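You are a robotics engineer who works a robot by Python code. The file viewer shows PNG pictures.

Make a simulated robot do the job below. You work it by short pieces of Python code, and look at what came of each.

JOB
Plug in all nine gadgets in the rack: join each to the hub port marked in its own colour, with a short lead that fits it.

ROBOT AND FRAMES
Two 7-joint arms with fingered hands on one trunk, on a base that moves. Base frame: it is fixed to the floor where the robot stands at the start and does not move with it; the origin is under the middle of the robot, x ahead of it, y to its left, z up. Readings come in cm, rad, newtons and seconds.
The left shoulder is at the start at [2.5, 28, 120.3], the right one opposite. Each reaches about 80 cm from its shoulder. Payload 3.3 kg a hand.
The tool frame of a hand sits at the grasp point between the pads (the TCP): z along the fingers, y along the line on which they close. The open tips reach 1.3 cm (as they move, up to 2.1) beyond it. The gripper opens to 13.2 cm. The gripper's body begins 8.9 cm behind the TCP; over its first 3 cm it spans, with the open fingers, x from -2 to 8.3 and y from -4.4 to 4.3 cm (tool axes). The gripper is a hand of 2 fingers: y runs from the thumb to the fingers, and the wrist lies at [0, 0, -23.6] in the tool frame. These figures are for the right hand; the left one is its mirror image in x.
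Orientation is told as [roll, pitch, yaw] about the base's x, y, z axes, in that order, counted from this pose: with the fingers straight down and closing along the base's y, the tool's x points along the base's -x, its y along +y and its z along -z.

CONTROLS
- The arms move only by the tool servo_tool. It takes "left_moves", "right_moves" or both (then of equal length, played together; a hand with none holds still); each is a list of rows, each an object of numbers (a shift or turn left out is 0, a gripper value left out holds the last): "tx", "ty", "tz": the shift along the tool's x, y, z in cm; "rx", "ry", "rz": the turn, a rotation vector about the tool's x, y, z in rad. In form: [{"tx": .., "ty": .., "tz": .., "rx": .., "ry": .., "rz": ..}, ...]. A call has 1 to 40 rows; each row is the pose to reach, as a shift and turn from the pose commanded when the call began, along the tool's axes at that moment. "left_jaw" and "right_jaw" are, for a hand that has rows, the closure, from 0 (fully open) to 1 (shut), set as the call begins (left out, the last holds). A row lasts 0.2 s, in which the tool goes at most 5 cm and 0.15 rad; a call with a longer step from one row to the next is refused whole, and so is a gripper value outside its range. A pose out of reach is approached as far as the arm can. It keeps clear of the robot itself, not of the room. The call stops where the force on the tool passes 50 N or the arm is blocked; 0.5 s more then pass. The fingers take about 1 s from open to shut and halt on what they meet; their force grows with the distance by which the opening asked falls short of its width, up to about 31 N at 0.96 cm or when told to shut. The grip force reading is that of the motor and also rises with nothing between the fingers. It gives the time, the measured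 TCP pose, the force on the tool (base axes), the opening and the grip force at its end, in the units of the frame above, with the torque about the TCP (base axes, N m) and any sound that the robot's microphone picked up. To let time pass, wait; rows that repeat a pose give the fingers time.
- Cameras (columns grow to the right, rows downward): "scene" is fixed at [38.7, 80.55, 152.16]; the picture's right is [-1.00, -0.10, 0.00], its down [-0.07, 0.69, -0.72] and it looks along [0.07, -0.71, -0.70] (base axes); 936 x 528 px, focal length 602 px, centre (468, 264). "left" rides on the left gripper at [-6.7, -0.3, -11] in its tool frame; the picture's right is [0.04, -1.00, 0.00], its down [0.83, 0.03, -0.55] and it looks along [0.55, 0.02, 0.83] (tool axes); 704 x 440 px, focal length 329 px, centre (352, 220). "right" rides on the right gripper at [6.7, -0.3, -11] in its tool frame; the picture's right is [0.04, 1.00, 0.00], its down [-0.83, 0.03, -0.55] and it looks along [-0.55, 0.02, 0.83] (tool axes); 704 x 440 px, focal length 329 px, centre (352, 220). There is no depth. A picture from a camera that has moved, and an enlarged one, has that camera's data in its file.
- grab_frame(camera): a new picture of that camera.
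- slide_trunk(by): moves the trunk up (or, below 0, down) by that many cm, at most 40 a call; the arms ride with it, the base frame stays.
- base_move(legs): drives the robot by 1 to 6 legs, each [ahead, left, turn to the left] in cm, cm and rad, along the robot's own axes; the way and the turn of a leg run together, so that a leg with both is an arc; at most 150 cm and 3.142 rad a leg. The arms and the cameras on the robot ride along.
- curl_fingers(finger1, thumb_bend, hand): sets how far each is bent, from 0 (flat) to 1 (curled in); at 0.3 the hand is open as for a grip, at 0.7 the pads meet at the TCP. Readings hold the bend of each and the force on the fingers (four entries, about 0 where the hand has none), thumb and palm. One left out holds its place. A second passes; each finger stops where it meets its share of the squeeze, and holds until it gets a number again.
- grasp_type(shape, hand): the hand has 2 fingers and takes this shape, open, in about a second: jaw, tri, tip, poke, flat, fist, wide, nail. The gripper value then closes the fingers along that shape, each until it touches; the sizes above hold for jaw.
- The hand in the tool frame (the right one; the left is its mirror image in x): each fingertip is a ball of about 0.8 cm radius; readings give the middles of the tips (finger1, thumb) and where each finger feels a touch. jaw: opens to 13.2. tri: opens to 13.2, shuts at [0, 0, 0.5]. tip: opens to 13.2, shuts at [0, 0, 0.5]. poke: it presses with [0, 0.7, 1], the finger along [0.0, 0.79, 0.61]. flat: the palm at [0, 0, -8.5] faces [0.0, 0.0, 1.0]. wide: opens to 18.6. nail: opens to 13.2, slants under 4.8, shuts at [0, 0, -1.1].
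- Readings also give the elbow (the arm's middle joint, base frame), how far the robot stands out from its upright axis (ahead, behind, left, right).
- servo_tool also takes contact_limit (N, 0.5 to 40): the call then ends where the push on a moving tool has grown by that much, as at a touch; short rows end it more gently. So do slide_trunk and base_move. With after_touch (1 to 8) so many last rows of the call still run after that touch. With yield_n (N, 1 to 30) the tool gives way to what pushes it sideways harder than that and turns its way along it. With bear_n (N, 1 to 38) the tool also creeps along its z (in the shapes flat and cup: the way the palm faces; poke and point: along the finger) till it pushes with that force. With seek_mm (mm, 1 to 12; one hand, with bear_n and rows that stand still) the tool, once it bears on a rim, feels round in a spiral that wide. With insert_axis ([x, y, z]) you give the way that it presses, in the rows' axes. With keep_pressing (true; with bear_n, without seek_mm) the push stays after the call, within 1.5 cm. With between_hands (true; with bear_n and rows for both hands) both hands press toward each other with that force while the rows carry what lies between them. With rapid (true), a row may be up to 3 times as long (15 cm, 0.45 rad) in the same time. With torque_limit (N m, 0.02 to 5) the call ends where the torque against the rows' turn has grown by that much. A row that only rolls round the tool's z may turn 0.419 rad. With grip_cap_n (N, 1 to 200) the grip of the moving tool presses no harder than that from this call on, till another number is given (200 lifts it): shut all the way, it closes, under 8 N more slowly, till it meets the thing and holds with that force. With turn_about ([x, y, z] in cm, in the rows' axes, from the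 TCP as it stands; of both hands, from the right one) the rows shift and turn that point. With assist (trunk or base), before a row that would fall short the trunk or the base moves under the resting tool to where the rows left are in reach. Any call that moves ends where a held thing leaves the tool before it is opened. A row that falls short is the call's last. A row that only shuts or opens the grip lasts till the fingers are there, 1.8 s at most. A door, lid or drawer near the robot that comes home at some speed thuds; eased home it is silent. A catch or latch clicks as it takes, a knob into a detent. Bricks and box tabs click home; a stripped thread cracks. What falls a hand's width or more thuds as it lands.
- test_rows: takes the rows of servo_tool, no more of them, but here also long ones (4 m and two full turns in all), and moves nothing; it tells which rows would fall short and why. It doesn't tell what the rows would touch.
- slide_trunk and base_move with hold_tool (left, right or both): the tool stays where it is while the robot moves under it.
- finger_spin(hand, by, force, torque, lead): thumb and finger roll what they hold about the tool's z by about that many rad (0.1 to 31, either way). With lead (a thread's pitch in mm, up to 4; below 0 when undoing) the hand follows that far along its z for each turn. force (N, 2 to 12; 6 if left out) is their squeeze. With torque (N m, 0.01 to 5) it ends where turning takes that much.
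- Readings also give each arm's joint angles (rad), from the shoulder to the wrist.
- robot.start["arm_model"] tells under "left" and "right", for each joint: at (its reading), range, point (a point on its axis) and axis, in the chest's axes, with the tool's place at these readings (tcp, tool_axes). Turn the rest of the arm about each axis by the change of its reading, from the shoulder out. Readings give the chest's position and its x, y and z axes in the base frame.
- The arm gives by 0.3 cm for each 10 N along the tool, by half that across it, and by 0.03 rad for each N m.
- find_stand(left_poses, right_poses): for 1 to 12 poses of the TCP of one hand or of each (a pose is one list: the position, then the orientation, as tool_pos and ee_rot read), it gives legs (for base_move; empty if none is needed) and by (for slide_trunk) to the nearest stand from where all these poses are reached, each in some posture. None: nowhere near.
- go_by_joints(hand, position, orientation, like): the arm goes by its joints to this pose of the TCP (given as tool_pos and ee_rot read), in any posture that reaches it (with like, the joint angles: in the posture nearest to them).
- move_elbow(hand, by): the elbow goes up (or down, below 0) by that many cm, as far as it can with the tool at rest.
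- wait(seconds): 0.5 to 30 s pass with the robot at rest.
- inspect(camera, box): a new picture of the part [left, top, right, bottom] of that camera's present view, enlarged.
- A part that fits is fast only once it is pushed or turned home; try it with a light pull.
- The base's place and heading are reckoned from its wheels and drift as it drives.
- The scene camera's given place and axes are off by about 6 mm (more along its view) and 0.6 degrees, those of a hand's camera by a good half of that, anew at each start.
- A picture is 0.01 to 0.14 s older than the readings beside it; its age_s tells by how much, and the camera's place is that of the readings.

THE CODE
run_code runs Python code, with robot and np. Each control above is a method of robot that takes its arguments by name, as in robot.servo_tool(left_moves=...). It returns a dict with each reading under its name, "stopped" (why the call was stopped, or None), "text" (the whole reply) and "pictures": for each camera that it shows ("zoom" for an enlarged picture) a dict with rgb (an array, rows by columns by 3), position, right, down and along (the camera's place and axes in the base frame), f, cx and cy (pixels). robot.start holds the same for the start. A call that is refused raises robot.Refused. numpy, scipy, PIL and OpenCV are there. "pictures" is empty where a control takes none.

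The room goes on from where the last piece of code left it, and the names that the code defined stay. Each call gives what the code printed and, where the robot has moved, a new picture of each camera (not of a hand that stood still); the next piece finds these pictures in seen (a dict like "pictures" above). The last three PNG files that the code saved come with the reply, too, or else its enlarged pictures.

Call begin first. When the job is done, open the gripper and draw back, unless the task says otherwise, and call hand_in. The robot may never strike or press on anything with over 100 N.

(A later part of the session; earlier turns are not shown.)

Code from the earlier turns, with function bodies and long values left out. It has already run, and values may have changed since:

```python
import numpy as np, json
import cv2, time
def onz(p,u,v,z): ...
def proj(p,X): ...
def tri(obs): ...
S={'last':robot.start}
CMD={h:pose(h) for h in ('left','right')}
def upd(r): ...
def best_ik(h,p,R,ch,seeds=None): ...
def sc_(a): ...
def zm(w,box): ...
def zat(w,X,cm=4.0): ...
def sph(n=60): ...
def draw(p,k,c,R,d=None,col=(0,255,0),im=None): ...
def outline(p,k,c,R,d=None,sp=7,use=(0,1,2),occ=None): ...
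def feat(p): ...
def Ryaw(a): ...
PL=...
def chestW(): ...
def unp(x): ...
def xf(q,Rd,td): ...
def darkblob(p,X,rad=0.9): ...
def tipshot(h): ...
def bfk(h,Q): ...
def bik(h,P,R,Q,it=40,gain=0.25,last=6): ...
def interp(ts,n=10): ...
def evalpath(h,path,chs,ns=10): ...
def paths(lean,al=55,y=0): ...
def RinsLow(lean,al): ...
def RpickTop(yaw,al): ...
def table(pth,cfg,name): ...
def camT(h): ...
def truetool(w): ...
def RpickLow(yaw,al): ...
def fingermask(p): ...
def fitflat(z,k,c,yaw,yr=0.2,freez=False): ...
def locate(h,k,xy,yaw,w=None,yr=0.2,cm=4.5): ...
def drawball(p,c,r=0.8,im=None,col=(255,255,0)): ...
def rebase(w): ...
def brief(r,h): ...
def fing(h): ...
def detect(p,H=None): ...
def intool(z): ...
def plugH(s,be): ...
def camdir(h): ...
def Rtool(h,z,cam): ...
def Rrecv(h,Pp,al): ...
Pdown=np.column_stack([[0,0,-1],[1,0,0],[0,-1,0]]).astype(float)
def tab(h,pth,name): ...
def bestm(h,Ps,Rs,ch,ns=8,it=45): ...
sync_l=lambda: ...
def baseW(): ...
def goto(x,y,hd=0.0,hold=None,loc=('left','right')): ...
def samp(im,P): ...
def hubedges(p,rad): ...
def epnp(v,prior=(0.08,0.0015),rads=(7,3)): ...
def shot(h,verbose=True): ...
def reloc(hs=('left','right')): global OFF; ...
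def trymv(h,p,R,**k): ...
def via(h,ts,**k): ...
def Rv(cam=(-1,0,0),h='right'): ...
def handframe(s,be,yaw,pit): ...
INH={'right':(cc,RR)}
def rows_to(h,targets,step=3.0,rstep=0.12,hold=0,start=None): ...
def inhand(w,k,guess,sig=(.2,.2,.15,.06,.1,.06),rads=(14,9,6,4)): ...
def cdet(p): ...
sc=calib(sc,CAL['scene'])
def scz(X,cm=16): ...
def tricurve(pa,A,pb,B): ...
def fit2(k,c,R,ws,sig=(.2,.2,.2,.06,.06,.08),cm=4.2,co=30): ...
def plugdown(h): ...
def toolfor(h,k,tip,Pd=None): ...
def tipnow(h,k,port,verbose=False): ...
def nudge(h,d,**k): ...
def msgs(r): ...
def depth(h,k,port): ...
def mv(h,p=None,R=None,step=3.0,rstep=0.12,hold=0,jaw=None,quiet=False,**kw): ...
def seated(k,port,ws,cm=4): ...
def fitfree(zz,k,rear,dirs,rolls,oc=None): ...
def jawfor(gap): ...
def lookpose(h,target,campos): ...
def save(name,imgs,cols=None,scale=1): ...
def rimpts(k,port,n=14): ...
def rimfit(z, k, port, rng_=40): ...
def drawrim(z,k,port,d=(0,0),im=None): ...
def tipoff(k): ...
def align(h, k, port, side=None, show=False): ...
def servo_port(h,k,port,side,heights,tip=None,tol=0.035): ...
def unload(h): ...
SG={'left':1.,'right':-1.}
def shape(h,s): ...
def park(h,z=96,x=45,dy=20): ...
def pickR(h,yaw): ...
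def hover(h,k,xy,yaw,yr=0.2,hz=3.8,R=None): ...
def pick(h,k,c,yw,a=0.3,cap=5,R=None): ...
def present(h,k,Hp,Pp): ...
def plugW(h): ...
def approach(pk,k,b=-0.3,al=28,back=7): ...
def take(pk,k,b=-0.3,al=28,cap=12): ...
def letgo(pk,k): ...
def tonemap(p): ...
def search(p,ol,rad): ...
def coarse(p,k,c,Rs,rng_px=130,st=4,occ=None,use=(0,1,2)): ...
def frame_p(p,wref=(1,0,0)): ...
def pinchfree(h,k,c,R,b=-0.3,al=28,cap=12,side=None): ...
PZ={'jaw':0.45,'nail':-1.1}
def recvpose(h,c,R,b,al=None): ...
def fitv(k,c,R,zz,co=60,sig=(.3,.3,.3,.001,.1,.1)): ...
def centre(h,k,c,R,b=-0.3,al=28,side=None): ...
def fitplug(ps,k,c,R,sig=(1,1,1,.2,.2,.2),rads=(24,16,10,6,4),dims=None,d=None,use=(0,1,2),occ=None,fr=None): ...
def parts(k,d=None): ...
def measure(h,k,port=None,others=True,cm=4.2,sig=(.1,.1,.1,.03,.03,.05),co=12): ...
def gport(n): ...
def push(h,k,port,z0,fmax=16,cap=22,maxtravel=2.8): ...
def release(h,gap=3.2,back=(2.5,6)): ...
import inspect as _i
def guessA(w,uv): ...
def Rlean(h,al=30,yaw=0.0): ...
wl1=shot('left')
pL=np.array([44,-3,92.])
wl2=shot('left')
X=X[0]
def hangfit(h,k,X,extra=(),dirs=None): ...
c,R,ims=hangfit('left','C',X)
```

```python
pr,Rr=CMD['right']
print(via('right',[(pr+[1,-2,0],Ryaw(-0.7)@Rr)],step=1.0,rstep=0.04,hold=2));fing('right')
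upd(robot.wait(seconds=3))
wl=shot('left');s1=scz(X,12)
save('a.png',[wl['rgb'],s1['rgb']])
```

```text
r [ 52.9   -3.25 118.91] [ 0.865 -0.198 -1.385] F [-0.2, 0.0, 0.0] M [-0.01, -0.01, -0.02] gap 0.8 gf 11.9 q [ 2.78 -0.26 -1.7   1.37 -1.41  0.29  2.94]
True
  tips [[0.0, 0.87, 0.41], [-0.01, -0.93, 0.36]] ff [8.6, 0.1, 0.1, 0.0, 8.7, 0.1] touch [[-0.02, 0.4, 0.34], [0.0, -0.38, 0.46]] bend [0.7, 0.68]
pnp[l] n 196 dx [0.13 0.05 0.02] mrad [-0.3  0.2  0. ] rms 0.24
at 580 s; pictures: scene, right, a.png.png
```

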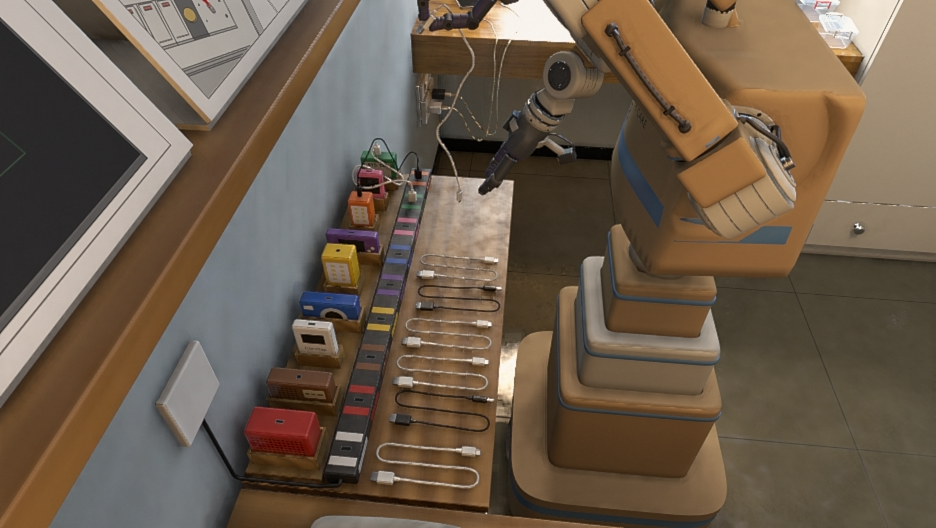

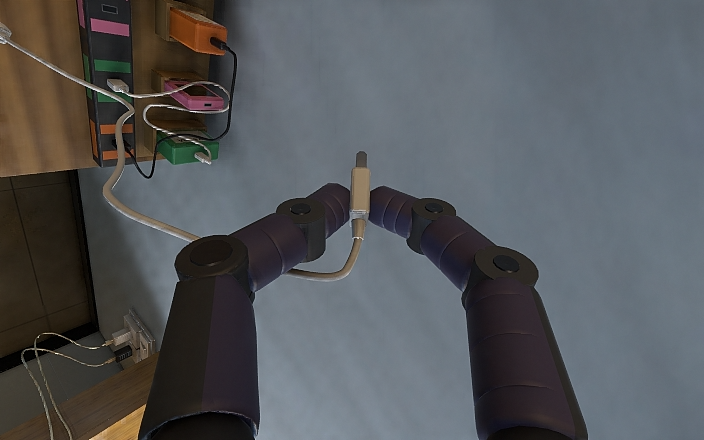

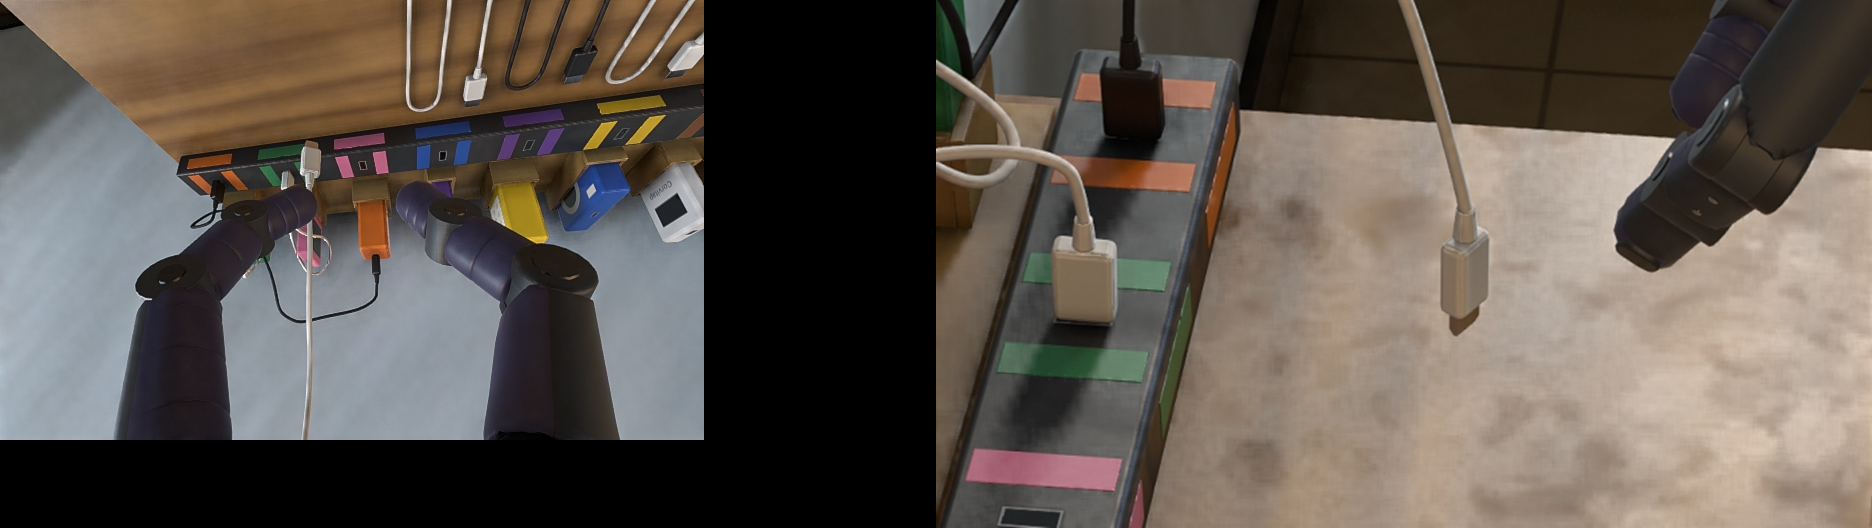

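```python
X,e=tri([(wl,310,160),(s1,1464-936,277)]);print(X,e)
c,R,ims=hangfit('left','C',X);save('a.png',ims)
print(S['last']['left_opening'] if 'left_opening' in S['last'] else [k for k in S['last']])
```

```text
[49.447 -6.733 85.085] [0.0, 0.0]
0.99 [49.42 -6.67 85.29] p [ 0.02 -0.   -1.  ] w [0.48 0.88 0.01]
0.99 [49.42 -6.67 85.29] p [ 0.02 -0.   -1.  ] w [0.47 0.88 0.01]
0.99 [49.42 -6.67 85.29] p [ 0.02 -0.   -1.  ] w [0.48 0.87 0.01]
0.99 [49.42 -6.67 85.3 ] p [ 0.02  0.   -1.  ] w [0.46 0.89 0.01]
['stopped', 'text', 'clock', 'left_tool_pos', 'left_ee_rot', 'left_wrist_force', 'left_mean force', 'left_moment', 'left_finger_gap', 'left_gripper_force', 'left_shape', 'left_bend', 'left_finger forces', 'left_fingertips', 'left_joint angles', 'left_elbow', 'right_tool_pos', 'right_ee_rot', 'right_wrist_force', 'right_mean force', 'right_moment', 'right_finger_gap', 'right_gripper_force', 'right_shape', 'right_bend', 'right_finger forces', 'right_fingertips', 'right_touch', 'right_joint angles', 'right_elbow', 'trunk travel left (down, up)', 'robot x, y, heading', 'stands out', 'chest position', 'chest axes', 'pictures']
at 580 s; pictures: a.png.png
```

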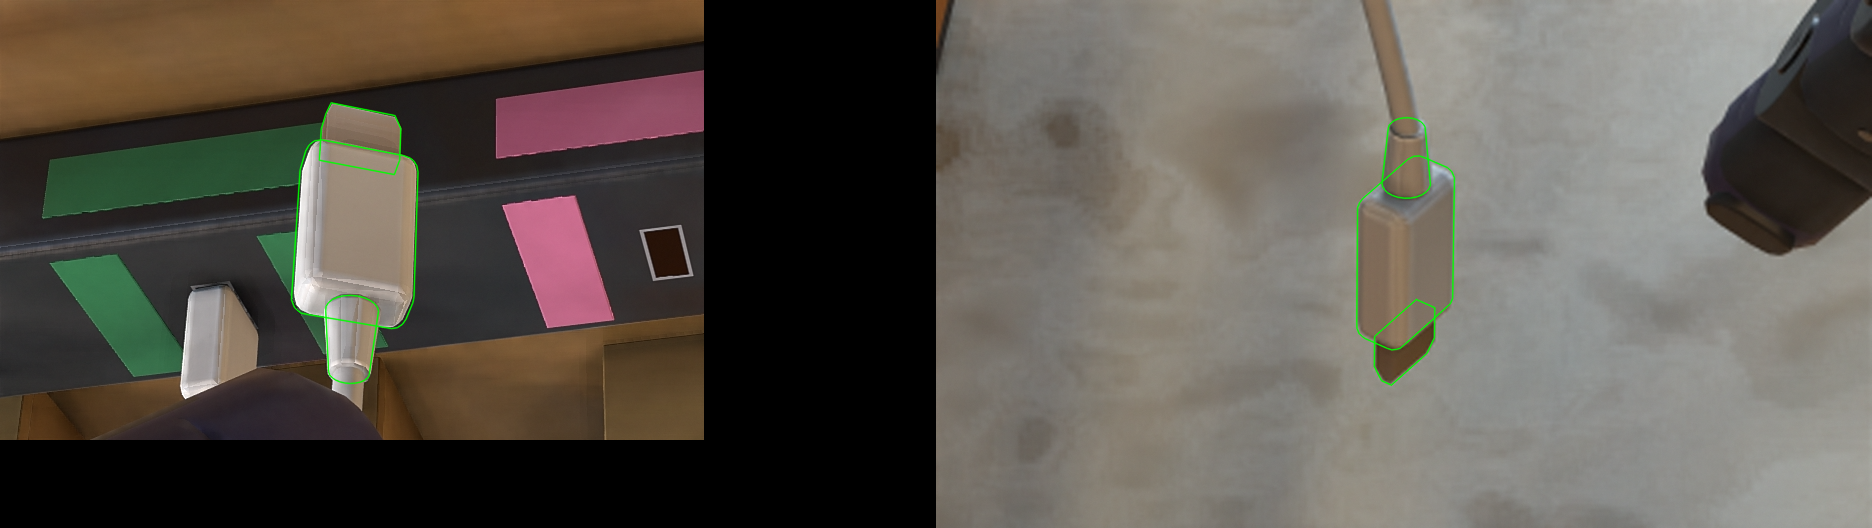

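```python
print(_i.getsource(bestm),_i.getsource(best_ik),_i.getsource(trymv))
for yw_ in [-119,-100,-90,-75,-60,-30,0,15,30,45,61]:
    Rq=Rlean('left',30,np.radians(yw_))
    t=robot.test_rows(left_moves=rows_to('left',[(c-0.8*Rq[:,2],Rq)],step=8,rstep=0.25))['text']
    print(yw_,t[:200].replace('\n',' '))
```

```text
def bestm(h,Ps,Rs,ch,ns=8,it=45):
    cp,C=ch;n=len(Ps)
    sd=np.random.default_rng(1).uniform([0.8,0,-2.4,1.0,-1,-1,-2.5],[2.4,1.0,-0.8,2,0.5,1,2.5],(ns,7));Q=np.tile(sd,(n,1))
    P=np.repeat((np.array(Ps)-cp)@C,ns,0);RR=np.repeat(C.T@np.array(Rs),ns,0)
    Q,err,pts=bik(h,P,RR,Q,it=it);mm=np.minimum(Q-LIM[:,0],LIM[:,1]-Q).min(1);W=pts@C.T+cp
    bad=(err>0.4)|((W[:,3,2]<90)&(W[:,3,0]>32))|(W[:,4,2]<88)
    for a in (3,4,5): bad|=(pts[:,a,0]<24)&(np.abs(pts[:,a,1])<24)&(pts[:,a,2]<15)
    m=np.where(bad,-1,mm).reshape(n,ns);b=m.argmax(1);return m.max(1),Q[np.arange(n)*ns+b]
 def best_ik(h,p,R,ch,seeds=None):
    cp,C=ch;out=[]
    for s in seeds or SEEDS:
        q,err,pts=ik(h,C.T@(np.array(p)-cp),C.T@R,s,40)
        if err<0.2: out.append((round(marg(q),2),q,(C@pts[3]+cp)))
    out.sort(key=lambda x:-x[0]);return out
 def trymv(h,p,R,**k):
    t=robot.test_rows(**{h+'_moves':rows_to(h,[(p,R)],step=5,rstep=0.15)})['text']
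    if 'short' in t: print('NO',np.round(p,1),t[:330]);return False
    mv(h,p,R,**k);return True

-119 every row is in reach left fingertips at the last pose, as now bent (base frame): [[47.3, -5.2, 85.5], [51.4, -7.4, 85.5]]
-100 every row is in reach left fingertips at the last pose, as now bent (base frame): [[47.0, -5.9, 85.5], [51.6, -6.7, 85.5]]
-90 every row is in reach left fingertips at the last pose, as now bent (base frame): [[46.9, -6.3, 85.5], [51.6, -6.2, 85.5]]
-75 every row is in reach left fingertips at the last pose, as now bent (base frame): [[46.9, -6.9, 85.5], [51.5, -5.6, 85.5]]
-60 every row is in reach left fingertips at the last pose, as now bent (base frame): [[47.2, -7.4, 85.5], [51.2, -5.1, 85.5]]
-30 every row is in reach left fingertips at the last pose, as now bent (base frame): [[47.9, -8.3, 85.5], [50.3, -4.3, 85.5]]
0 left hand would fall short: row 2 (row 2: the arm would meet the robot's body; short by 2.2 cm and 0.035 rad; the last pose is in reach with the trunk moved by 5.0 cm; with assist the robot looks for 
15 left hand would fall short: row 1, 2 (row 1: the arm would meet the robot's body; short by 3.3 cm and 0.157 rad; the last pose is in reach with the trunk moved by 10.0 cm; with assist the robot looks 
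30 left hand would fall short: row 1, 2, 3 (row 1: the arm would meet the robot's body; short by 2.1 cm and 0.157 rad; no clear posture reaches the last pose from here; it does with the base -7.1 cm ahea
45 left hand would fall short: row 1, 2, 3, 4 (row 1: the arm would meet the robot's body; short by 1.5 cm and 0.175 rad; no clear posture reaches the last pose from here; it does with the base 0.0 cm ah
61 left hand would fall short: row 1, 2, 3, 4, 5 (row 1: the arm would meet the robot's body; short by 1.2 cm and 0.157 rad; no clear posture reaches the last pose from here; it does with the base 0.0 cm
at 580 s; pictures: scene
```

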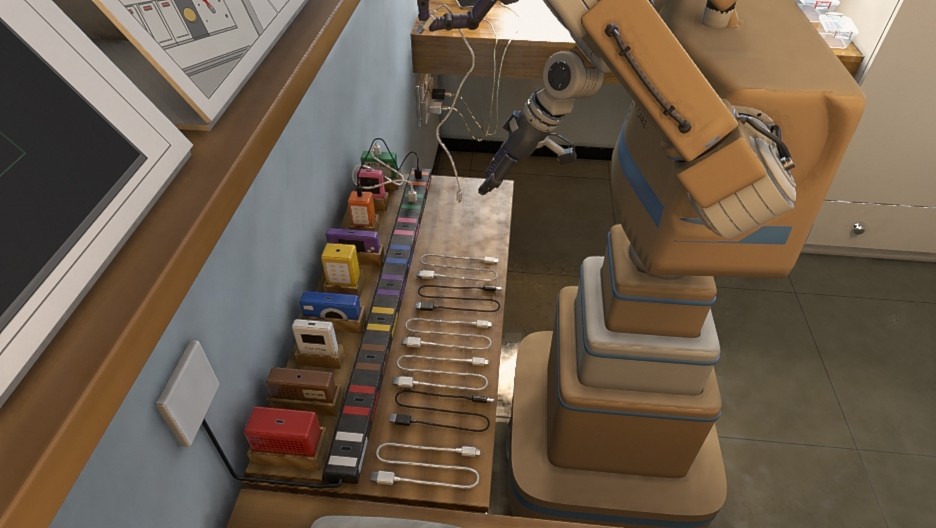

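```python
def Rrecv(h,Pp,al):
    sa,ca=sc_(al);p=Pp[:,0];pref=np.array([np.cos(0.6),-SG[h]*np.sin(0.6),0]);w=Pp[:,1]*np.sign(Pp[:,1]@pref);return Rtool(h,ca*p+sa*w,-w)
print(SG)
pr_,Rq=recvpose('left',c,R,-0.38,30);side=Rq[:,0]*camdir('left');print(Rq[:,2],side)
pre=pr_-5*Rq[:,2]+2.0*side;print(pre)
print(via('left',[([45,3,92],Rlean('left',30,-0.9)),(pre+[0,3,0.5],Rq),(pre,Rq)],step=2,hold=2))
w=shot('left');rebase(w)
c,R,ims=fitv('C',c,R,[zat(w,c,4.5),scz(c,5)],co=40,sig=(.3,.3,.3,.2,.1,.1));save('a.png',ims)
```

```text
{'left': 1.0, 'right': -1.0}
[-0.225 -0.44  -0.869] [ 0.421  0.761 -0.494]
[51.486 -2.753 89.422]
l [51.35 -2.88 89.35] [-0.012  0.516  1.072] F [0.3, 0.5, -0.4] M [-0.06, 0.01, 0.02] gap 3.16 gf 0.1 q [ 2.03  0.17 -2.13  1.41 -0.64  0.79 -0.53]
True
pnp[l] n 0 dx [0. 0. 0.] mrad [0. 0. 0.] rms 0
rebase [-0.088 -0.115 -0.009] [0.004 0.001 0.003]
fit [49.064 -6.734 85.296] p [ 0.047  0.05  -0.998] w [0.437 0.897 0.065] q 0.47
at 587 s; pictures: scene, left, a.png.png
```

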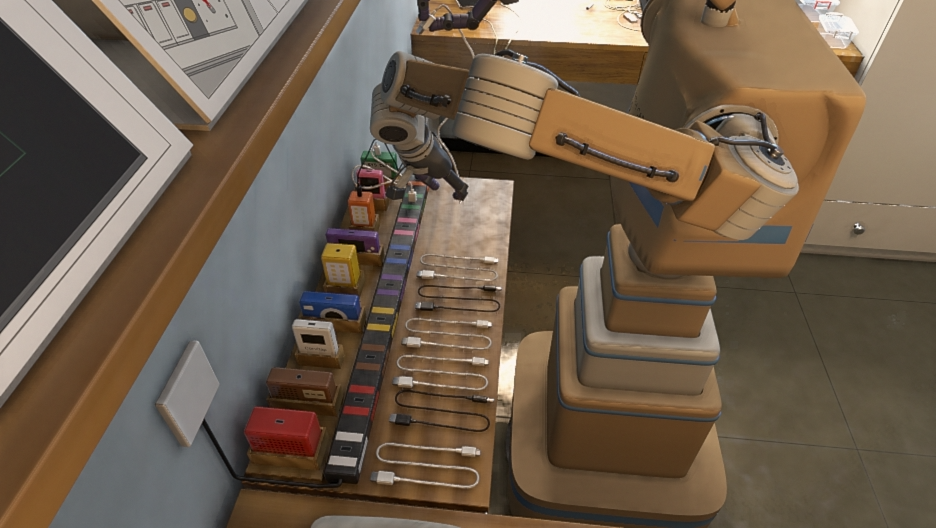

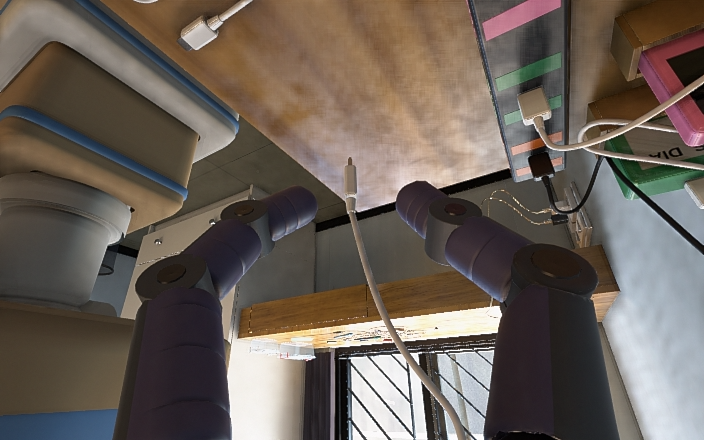

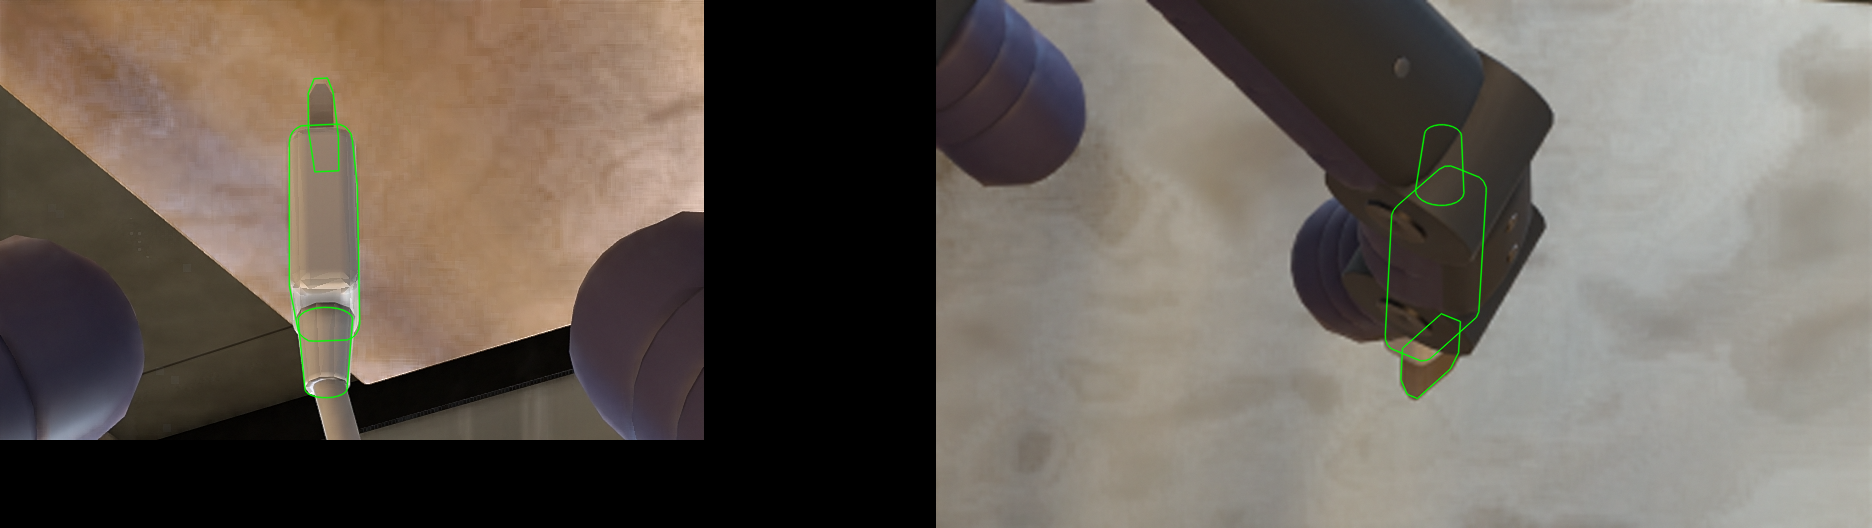

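```python
def upright(R):
    w=R[:,1]*[1,1,0];w/=np.linalg.norm(w);p=np.array([0,0,-1.]);return np.column_stack([p,w,np.cross(p,w)])
def hangview(h,k,c,R,co=40):
    w=shot(h,False);CMD[h]=truetool(w);z=zat(w,c,4.2);oc=fingermask(z)
    uv,_,s_=coarse(z,k,c,[R],co,2,occ=oc);c0=onz(z,*uv,c[2])
    c2,R2,_,q=fitplug([z],k,c0,R,sig=(.04,.3,.3,.001 if k=='B' else .1,.01,.02),rads=(12,8,5,4),occ=[oc])
    print('moved',(R.T@(c2-c)).round(2),'yaw',np.degrees(np.arctan2(R2[1,1],R2[0,1])).round(1),'tilt',R2[:2,0].round(3),'q',round(q,2));return c2,R2,draw(z,k,c2,R2)
def centreV(h,k,c,R,b=-0.38,al=30):
    for back in (2.0,0,0,0):
        pr_,Rr=recvpose(h,c,upright(R),b,al);tg=pr_-back*Rr[:,2]+0.3*back*Rr[:,0]*camdir(h)
        mv(h,tg,Rr,step=0.6,rstep=0.05,hold=2,quiet=True)
        c,R,im=hangview(h,k,c,upright(R));pr_,_=recvpose(h,c,upright(R),b,al);e=R.T@(pr_-CMD[h][0]);print('  err',e.round(2))
        if back==0 and np.abs(e).max()<0.09:break
    pt,Rt=CMD[h];INH[h]=(Rt.T@(c-pt),Rt.T@R);return c,R,im
R=upright(R);c[2]=85.29
c,R,im=hangview('left','C',c,R);upd(robot.wait(seconds=0.7));c,R,im=hangview('left','C',c,upright(R))
c,R,im2=centreV('left','C',c,R)
save('a.png',[im,im2,draw(scz(c,5),'C',c,R)])
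```

```text
moved [-0.01 -0.03  0.  ] yaw 63.6 tilt [ 0.012 -0.004] q 0.73
moved [-0.01  0.14 -0.03] yaw 63.5 tilt [ 0.009 -0.003] q 0.72
moved [-0.01 -0.16 -0.  ] yaw 57.6 tilt [0.002 0.004] q 0.78
  err [ 1.36 -1.45  0.16]
moved [-0.02 -0.05 -0.02] yaw 60.6 tilt [ 0.007 -0.004] q 0.86
  err [ 0.09 -0.13 -0.11]
moved [-0.02 -0.12 -0.  ] yaw 56.0 tilt [-0.001  0.006] q 0.77
  err [ 0.02 -0.07  0.1 ]
moved [-0.01  0.11 -0.06] yaw 58.8 tilt [ 0.005 -0.004] q 0.83
  err [-0.08  0.13 -0.07]
at 593 s; pictures: scene, left, a.png.png
```

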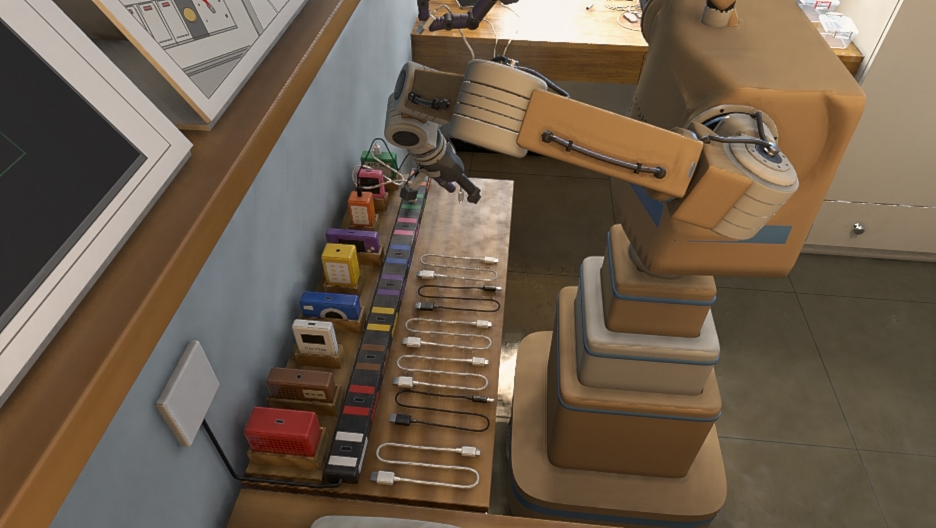

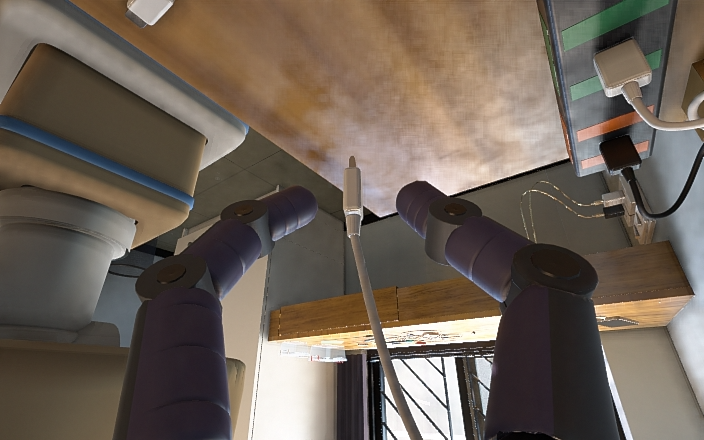

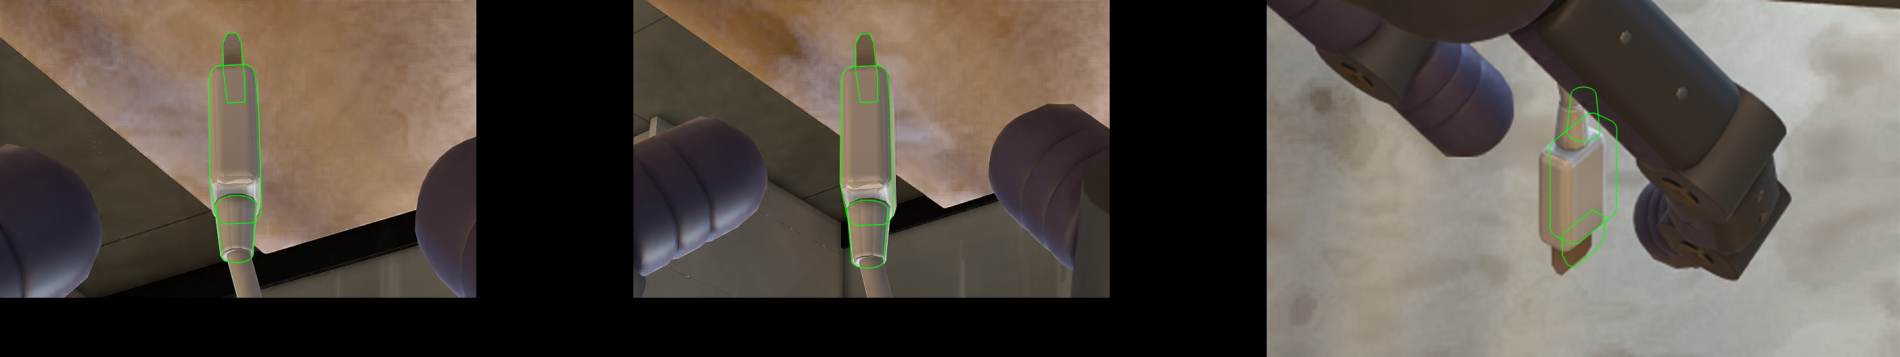

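```python
for i in range(4):
    w=shot('left',False);zz=[zat(w,c,4.2),scz(c,5)]
    c2,R2,_,q=fitplug(zz,'C',c,upright(R),sig=(.2,.3,.3,.1,.01,.02),rads=(14,9,6,4),occ=[fingermask(z) for z in zz]);print(c2.round(2),round(q,2),w['n'],np.degrees(np.arctan2(R2[1,1],R2[0,1])).round(1))
    upd(robot.wait(seconds=0.8))
pt,Rt=truetool(w);tips=np.array(S['last']['left_fingertips']);im=draw(zz[1],'C',c2,R2).copy()
for t in tips:
    u=proj(zz[1],pt+Rt@t);d=(pt-zz[1]['position'])@zz[1]['along'];cv2.circle(im,(int(u[0]),int(u[1])),int(0.8*zz[1]['f']/d),(255,0,0),1)
save('a.png',[draw(zz[0],'C',c2,R2),im]);print(tips)
```

```text
[49.09 -6.51 85.47] 0.7 0 59.5
[49.09 -6.51 85.47] 0.76 0 59.8
[49.09 -6.52 85.47] 0.71 0 59.4
[49.09 -6.51 85.47] 0.7 0 59.3
[[ 0.01  2.28  0.53]
 [-0.04 -2.33  0.58]]
at 596 s; pictures: scene, a.png.png
```

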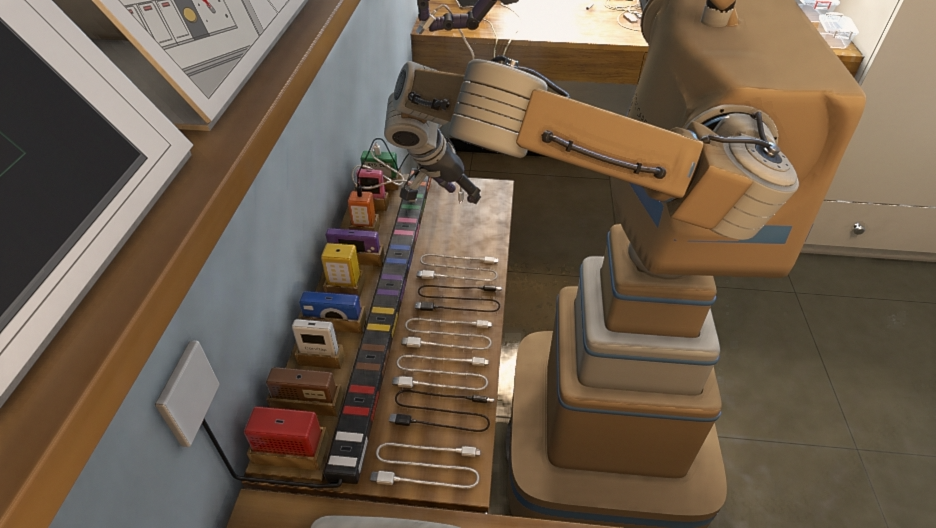

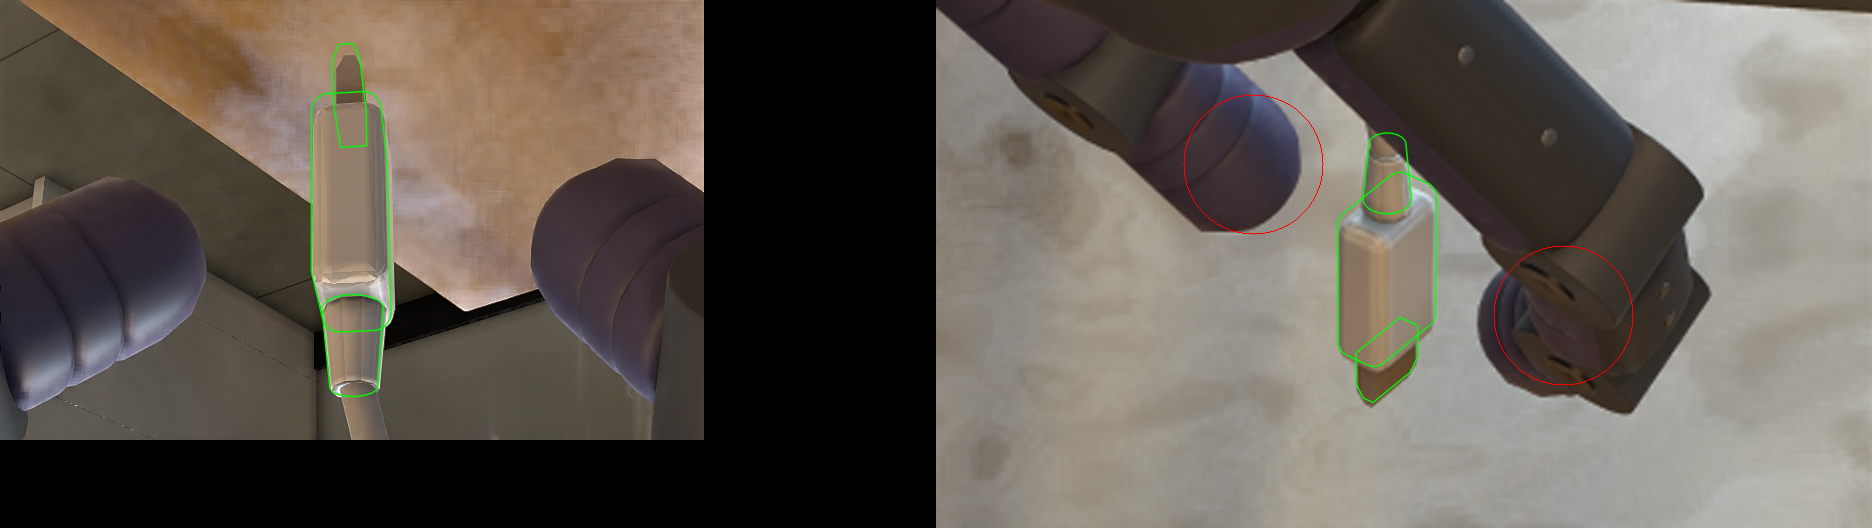

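```python
def closeon(h,k,caps=(4,10)):
    mv(h,jaw=jawfor(PL[k]['T']+0.6),hold=4,quiet=True)
    for cp in caps: r=mv(h,jaw=1.0,hold=7 if cp==caps[0] else 3,grip_cap_n=cp,quiet=True);fing(h)
def selfview(h,k,sig=(.15,.2,.1,.1,.08,.1)):
    w=shot(h,False);pt,Rt=truetool(w);CMD[h]=(pt,Rt);c,R=plugW(h);z=zat(w,c,4.2)
    cc,RR,_,q=fitplug([z],k,c,R,sig=sig if k!='B' else (*sig[:3],.001,*sig[4:]),rads=(14,9,6,4),occ=[fingermask(z)])
    INH[h]=(Rt.T@(cc-pt),Rt.T@RR)
    print('pinch in plug',(RR.T@(pt+PZ[S['last'][h+'_shape']]*Rt[:,2]-cc)).round(2),'closing',(RR.T@Rt[:,1]).round(3),'alpha',np.degrees(np.arccos(RR[:,0]@Rt[:,2])).round(1),'q',round(q,2));return draw(z,k,cc,RR)
closeon('left','C');im=selfview('left','C');save('a.png',[im,scz(c,5)['rgb']])
```

```text
tips [[-0.04, 0.91, 0.49], [-0.07, -0.82, 0.42]] ff [3.7, 0.1, 0.0, 0.0, 3.8, 0.1] touch [[-0.1, 0.47, 0.55], [0.0, -0.2, 0.43]] bend [0.69, 0.69]
  tips [[-0.04, 0.82, 0.48], [-0.07, -0.76, 0.4]] ff [9.7, 0.1, 0.0, 0.1, 9.6, 0.0] touch [[-0.01, 0.51, 0.55], [0.01, -0.2, 0.35]] bend [0.7, 0.7]
pinch in plug [-0.45 -0.31  0.05] closing [-0.029  0.044 -0.999] alpha 30.5 q 0.56
at 601 s; pictures: scene, left, a.png.png
```

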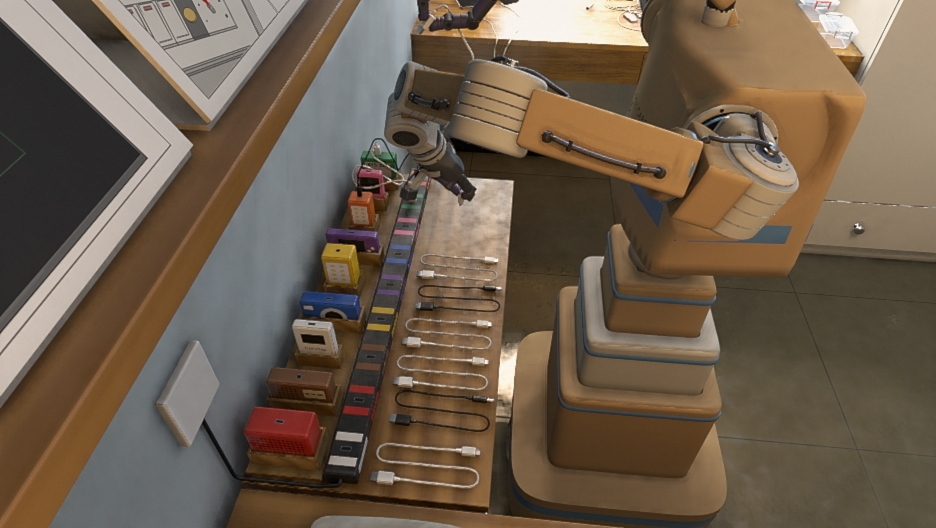

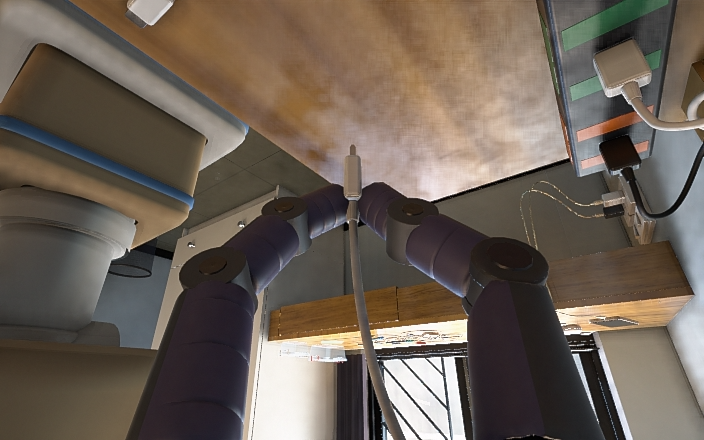

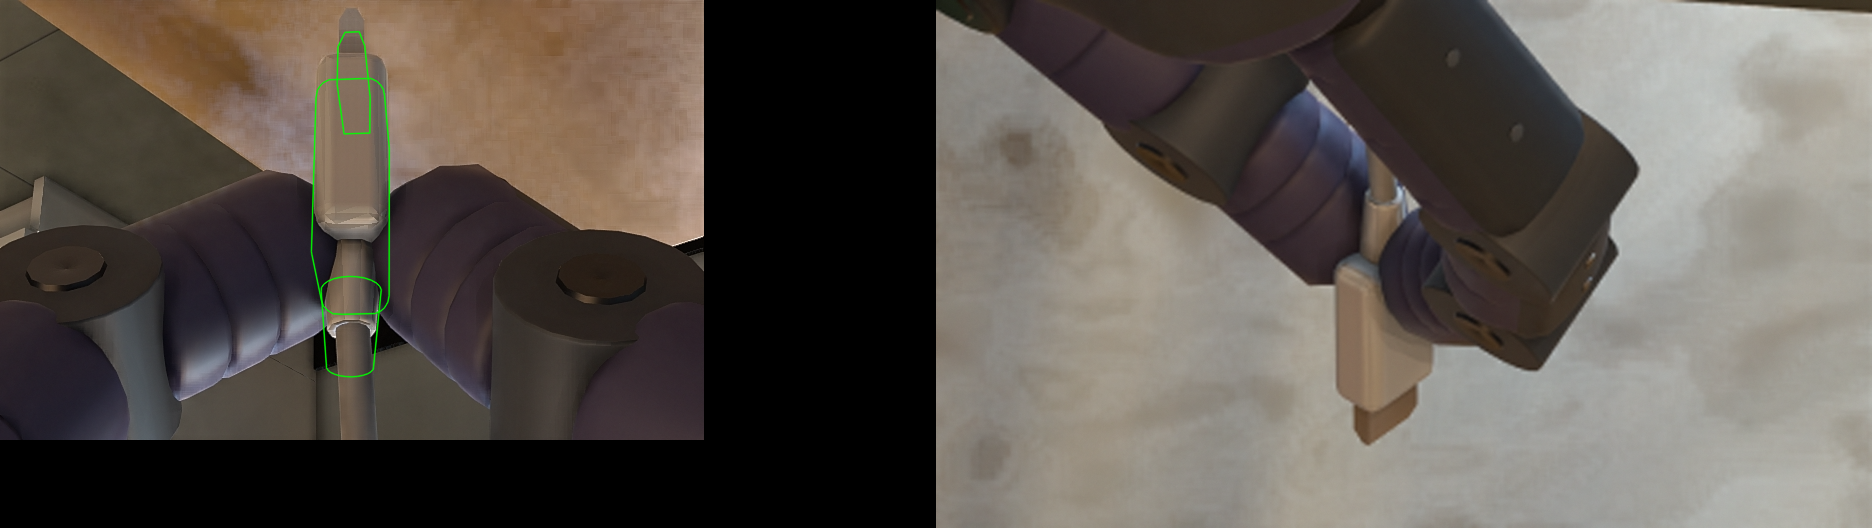

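```python
ct,Rp=INH['left'];INH['left']=(ct+0.4*Rp[:,0],Rp)
im=selfview('left','C',sig=(.3,.1,.1,.1,.08,.1));upd(robot.wait(seconds=2));fing('left');im2=selfview('left','C',sig=(.3,.1,.1,.1,.08,.1))
save('a.png',[im,im2])
```

```text
pinch in plug [-0.72 -0.33  0.05] closing [-0.023  0.031 -0.999] alpha 30.5 q 0.78
  tips [[-0.04, 0.82, 0.48], [-0.07, -0.76, 0.4]] ff [9.6, 0.1, 0.0, 0.1, 9.6, 0.0] touch [[0.03, 0.48, 0.53], [0.01, -0.21, 0.4]] bend [0.7, 0.7]
pinch in plug [-0.7  -0.36  0.05] closing [-0.023  0.032 -0.999] alpha 30.3 q 0.77
at 603 s; pictures: scene, a.png.png
```

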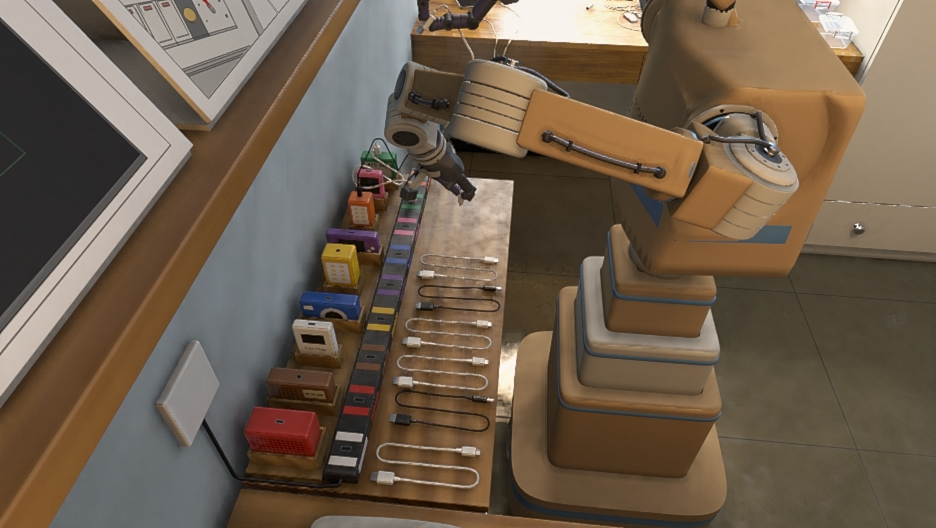

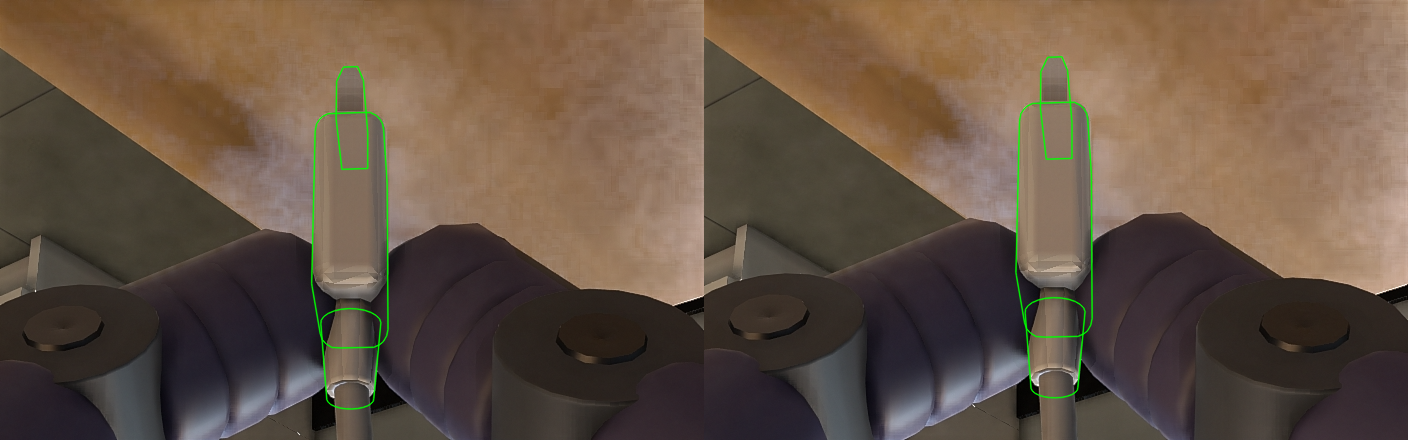

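```python
cw,Rw=plugW('left');pl,Rl=CMD['left'];Rz=Ryaw(np.radians(70))
print(via('left',[(cw+Rz@(pl-cw)+[0,0,0.4],Rz@Rl)],step=1,rstep=0.08,hold=2));fing('left')
mv('left',jaw=jawfor(3.1),hold=5,grip_cap_n=200,quiet=True);upd(robot.wait(seconds=2))
c,R=plugW('left');w=shot('left');rebase(w)
c,R,ims=fitv('C',c,upright(R),[zat(w,c,4.5),scz(c,5)],co=60,sig=(.3,.3,.3,.3,.02,.02));save('a.png',ims)
```

```text
l [49.16 -6.59 86.32] [0.008 0.531 2.208] F [0.0, 0.5, -0.2] M [0.01, -0.04, 0.01] gap 0.07 gf 9.6 q [ 1.97  0.18 -1.92  1.99 -0.83 -0.21  0.86]
True
  tips [[-0.04, 0.82, 0.48], [-0.07, -0.76, 0.4]] ff [9.5, 0.1, 0.0, 0.0, 9.5, 0.0] touch [[0.0, 0.5, 0.52], [-0.06, -0.25, 0.36]] bend [0.7, 0.7]
pnp[l] n 74 dx [ 0.08 -0.02 -0.05] mrad [ 0.1  0.5 -0.1] rms 0.19
rebase [ 0.051  0.26  -0.057] [-0.003 -0.002 -0.   ]
fit [49.203 -7.037 84.958] p [-0.026 -0.004 -1.   ] w [-0.76   0.65   0.017] q 0.47
at 612 s; pictures: scene, left, a.png.png
```

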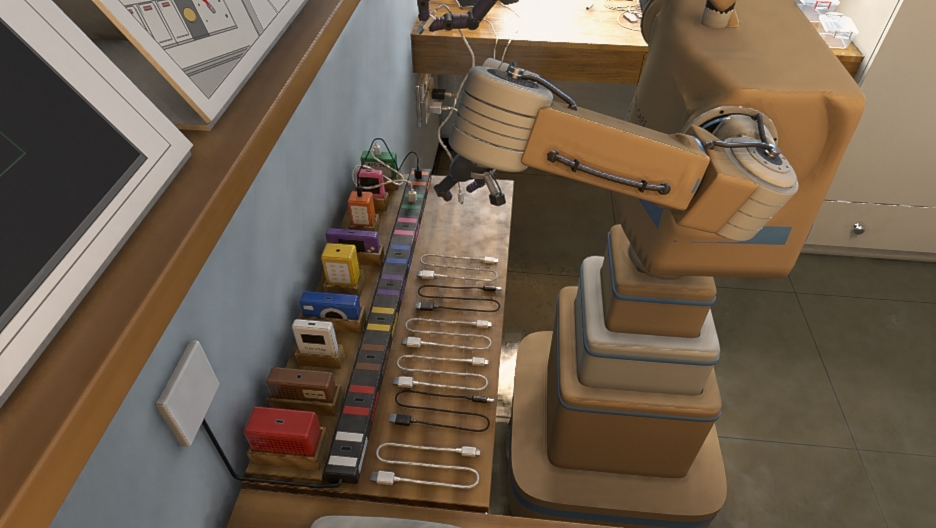

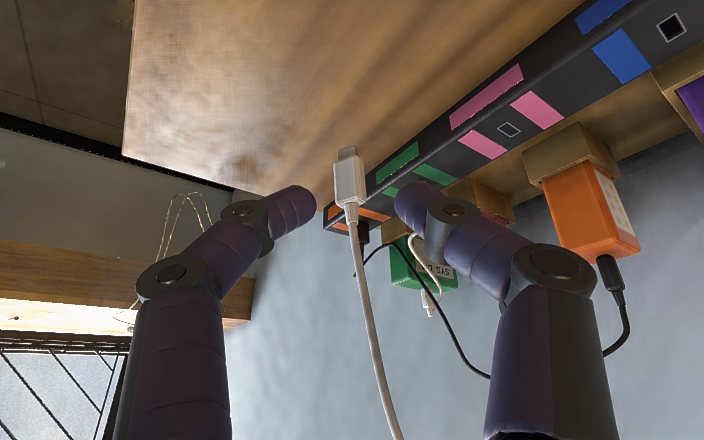

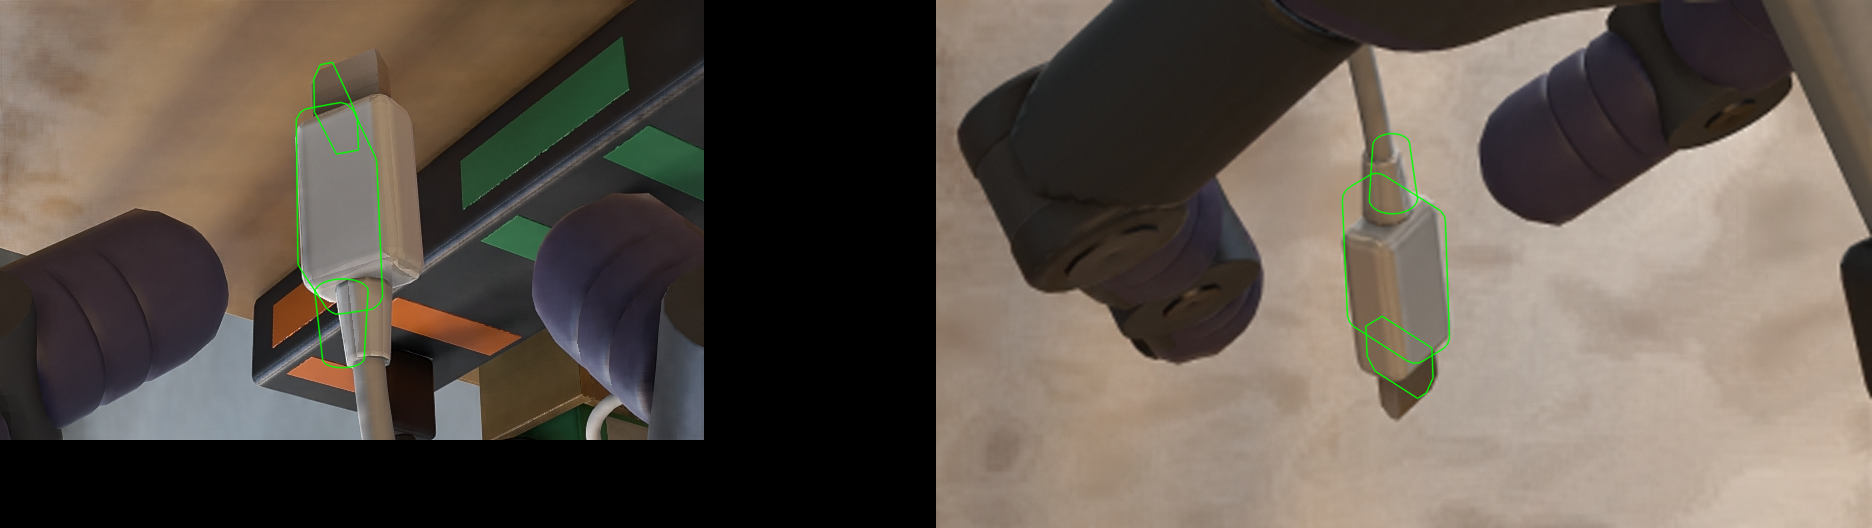

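```python
c,R,ims=hangfit('left','C',c+[0,0,-0.2]);save('a.png',ims)
upd(robot.wait(seconds=2));c,R,ims=hangfit('left','C',c)
```

```text
0.95 [49.16 -6.64 85.07] p [-0.1   0.05 -0.99] w [0.42 0.91 0.01]
0.95 [49.16 -6.64 85.07] p [-0.1   0.06 -0.99] w [0.42 0.91 0.01]
0.95 [49.16 -6.64 85.06] p [-0.1   0.05 -0.99] w [0.42 0.91 0.  ]
0.94 [49.16 -6.63 85.07] p [-0.1   0.05 -0.99] w [0.43 0.9  0.  ]
0.96 [49.13 -6.64 85.07] p [-0.1   0.06 -0.99] w [0.41 0.91 0.01]
0.95 [49.12 -6.64 85.08] p [-0.1   0.06 -0.99] w [0.4  0.92 0.01]
0.95 [49.13 -6.64 85.08] p [-0.1   0.06 -0.99] w [0.4  0.92 0.01]
0.65 [49.2  -6.75 85.04] p [-0.06  0.01 -1.  ] w [ 0.96  0.28 -0.06]
at 614 s; pictures: scene, a.png.png
```

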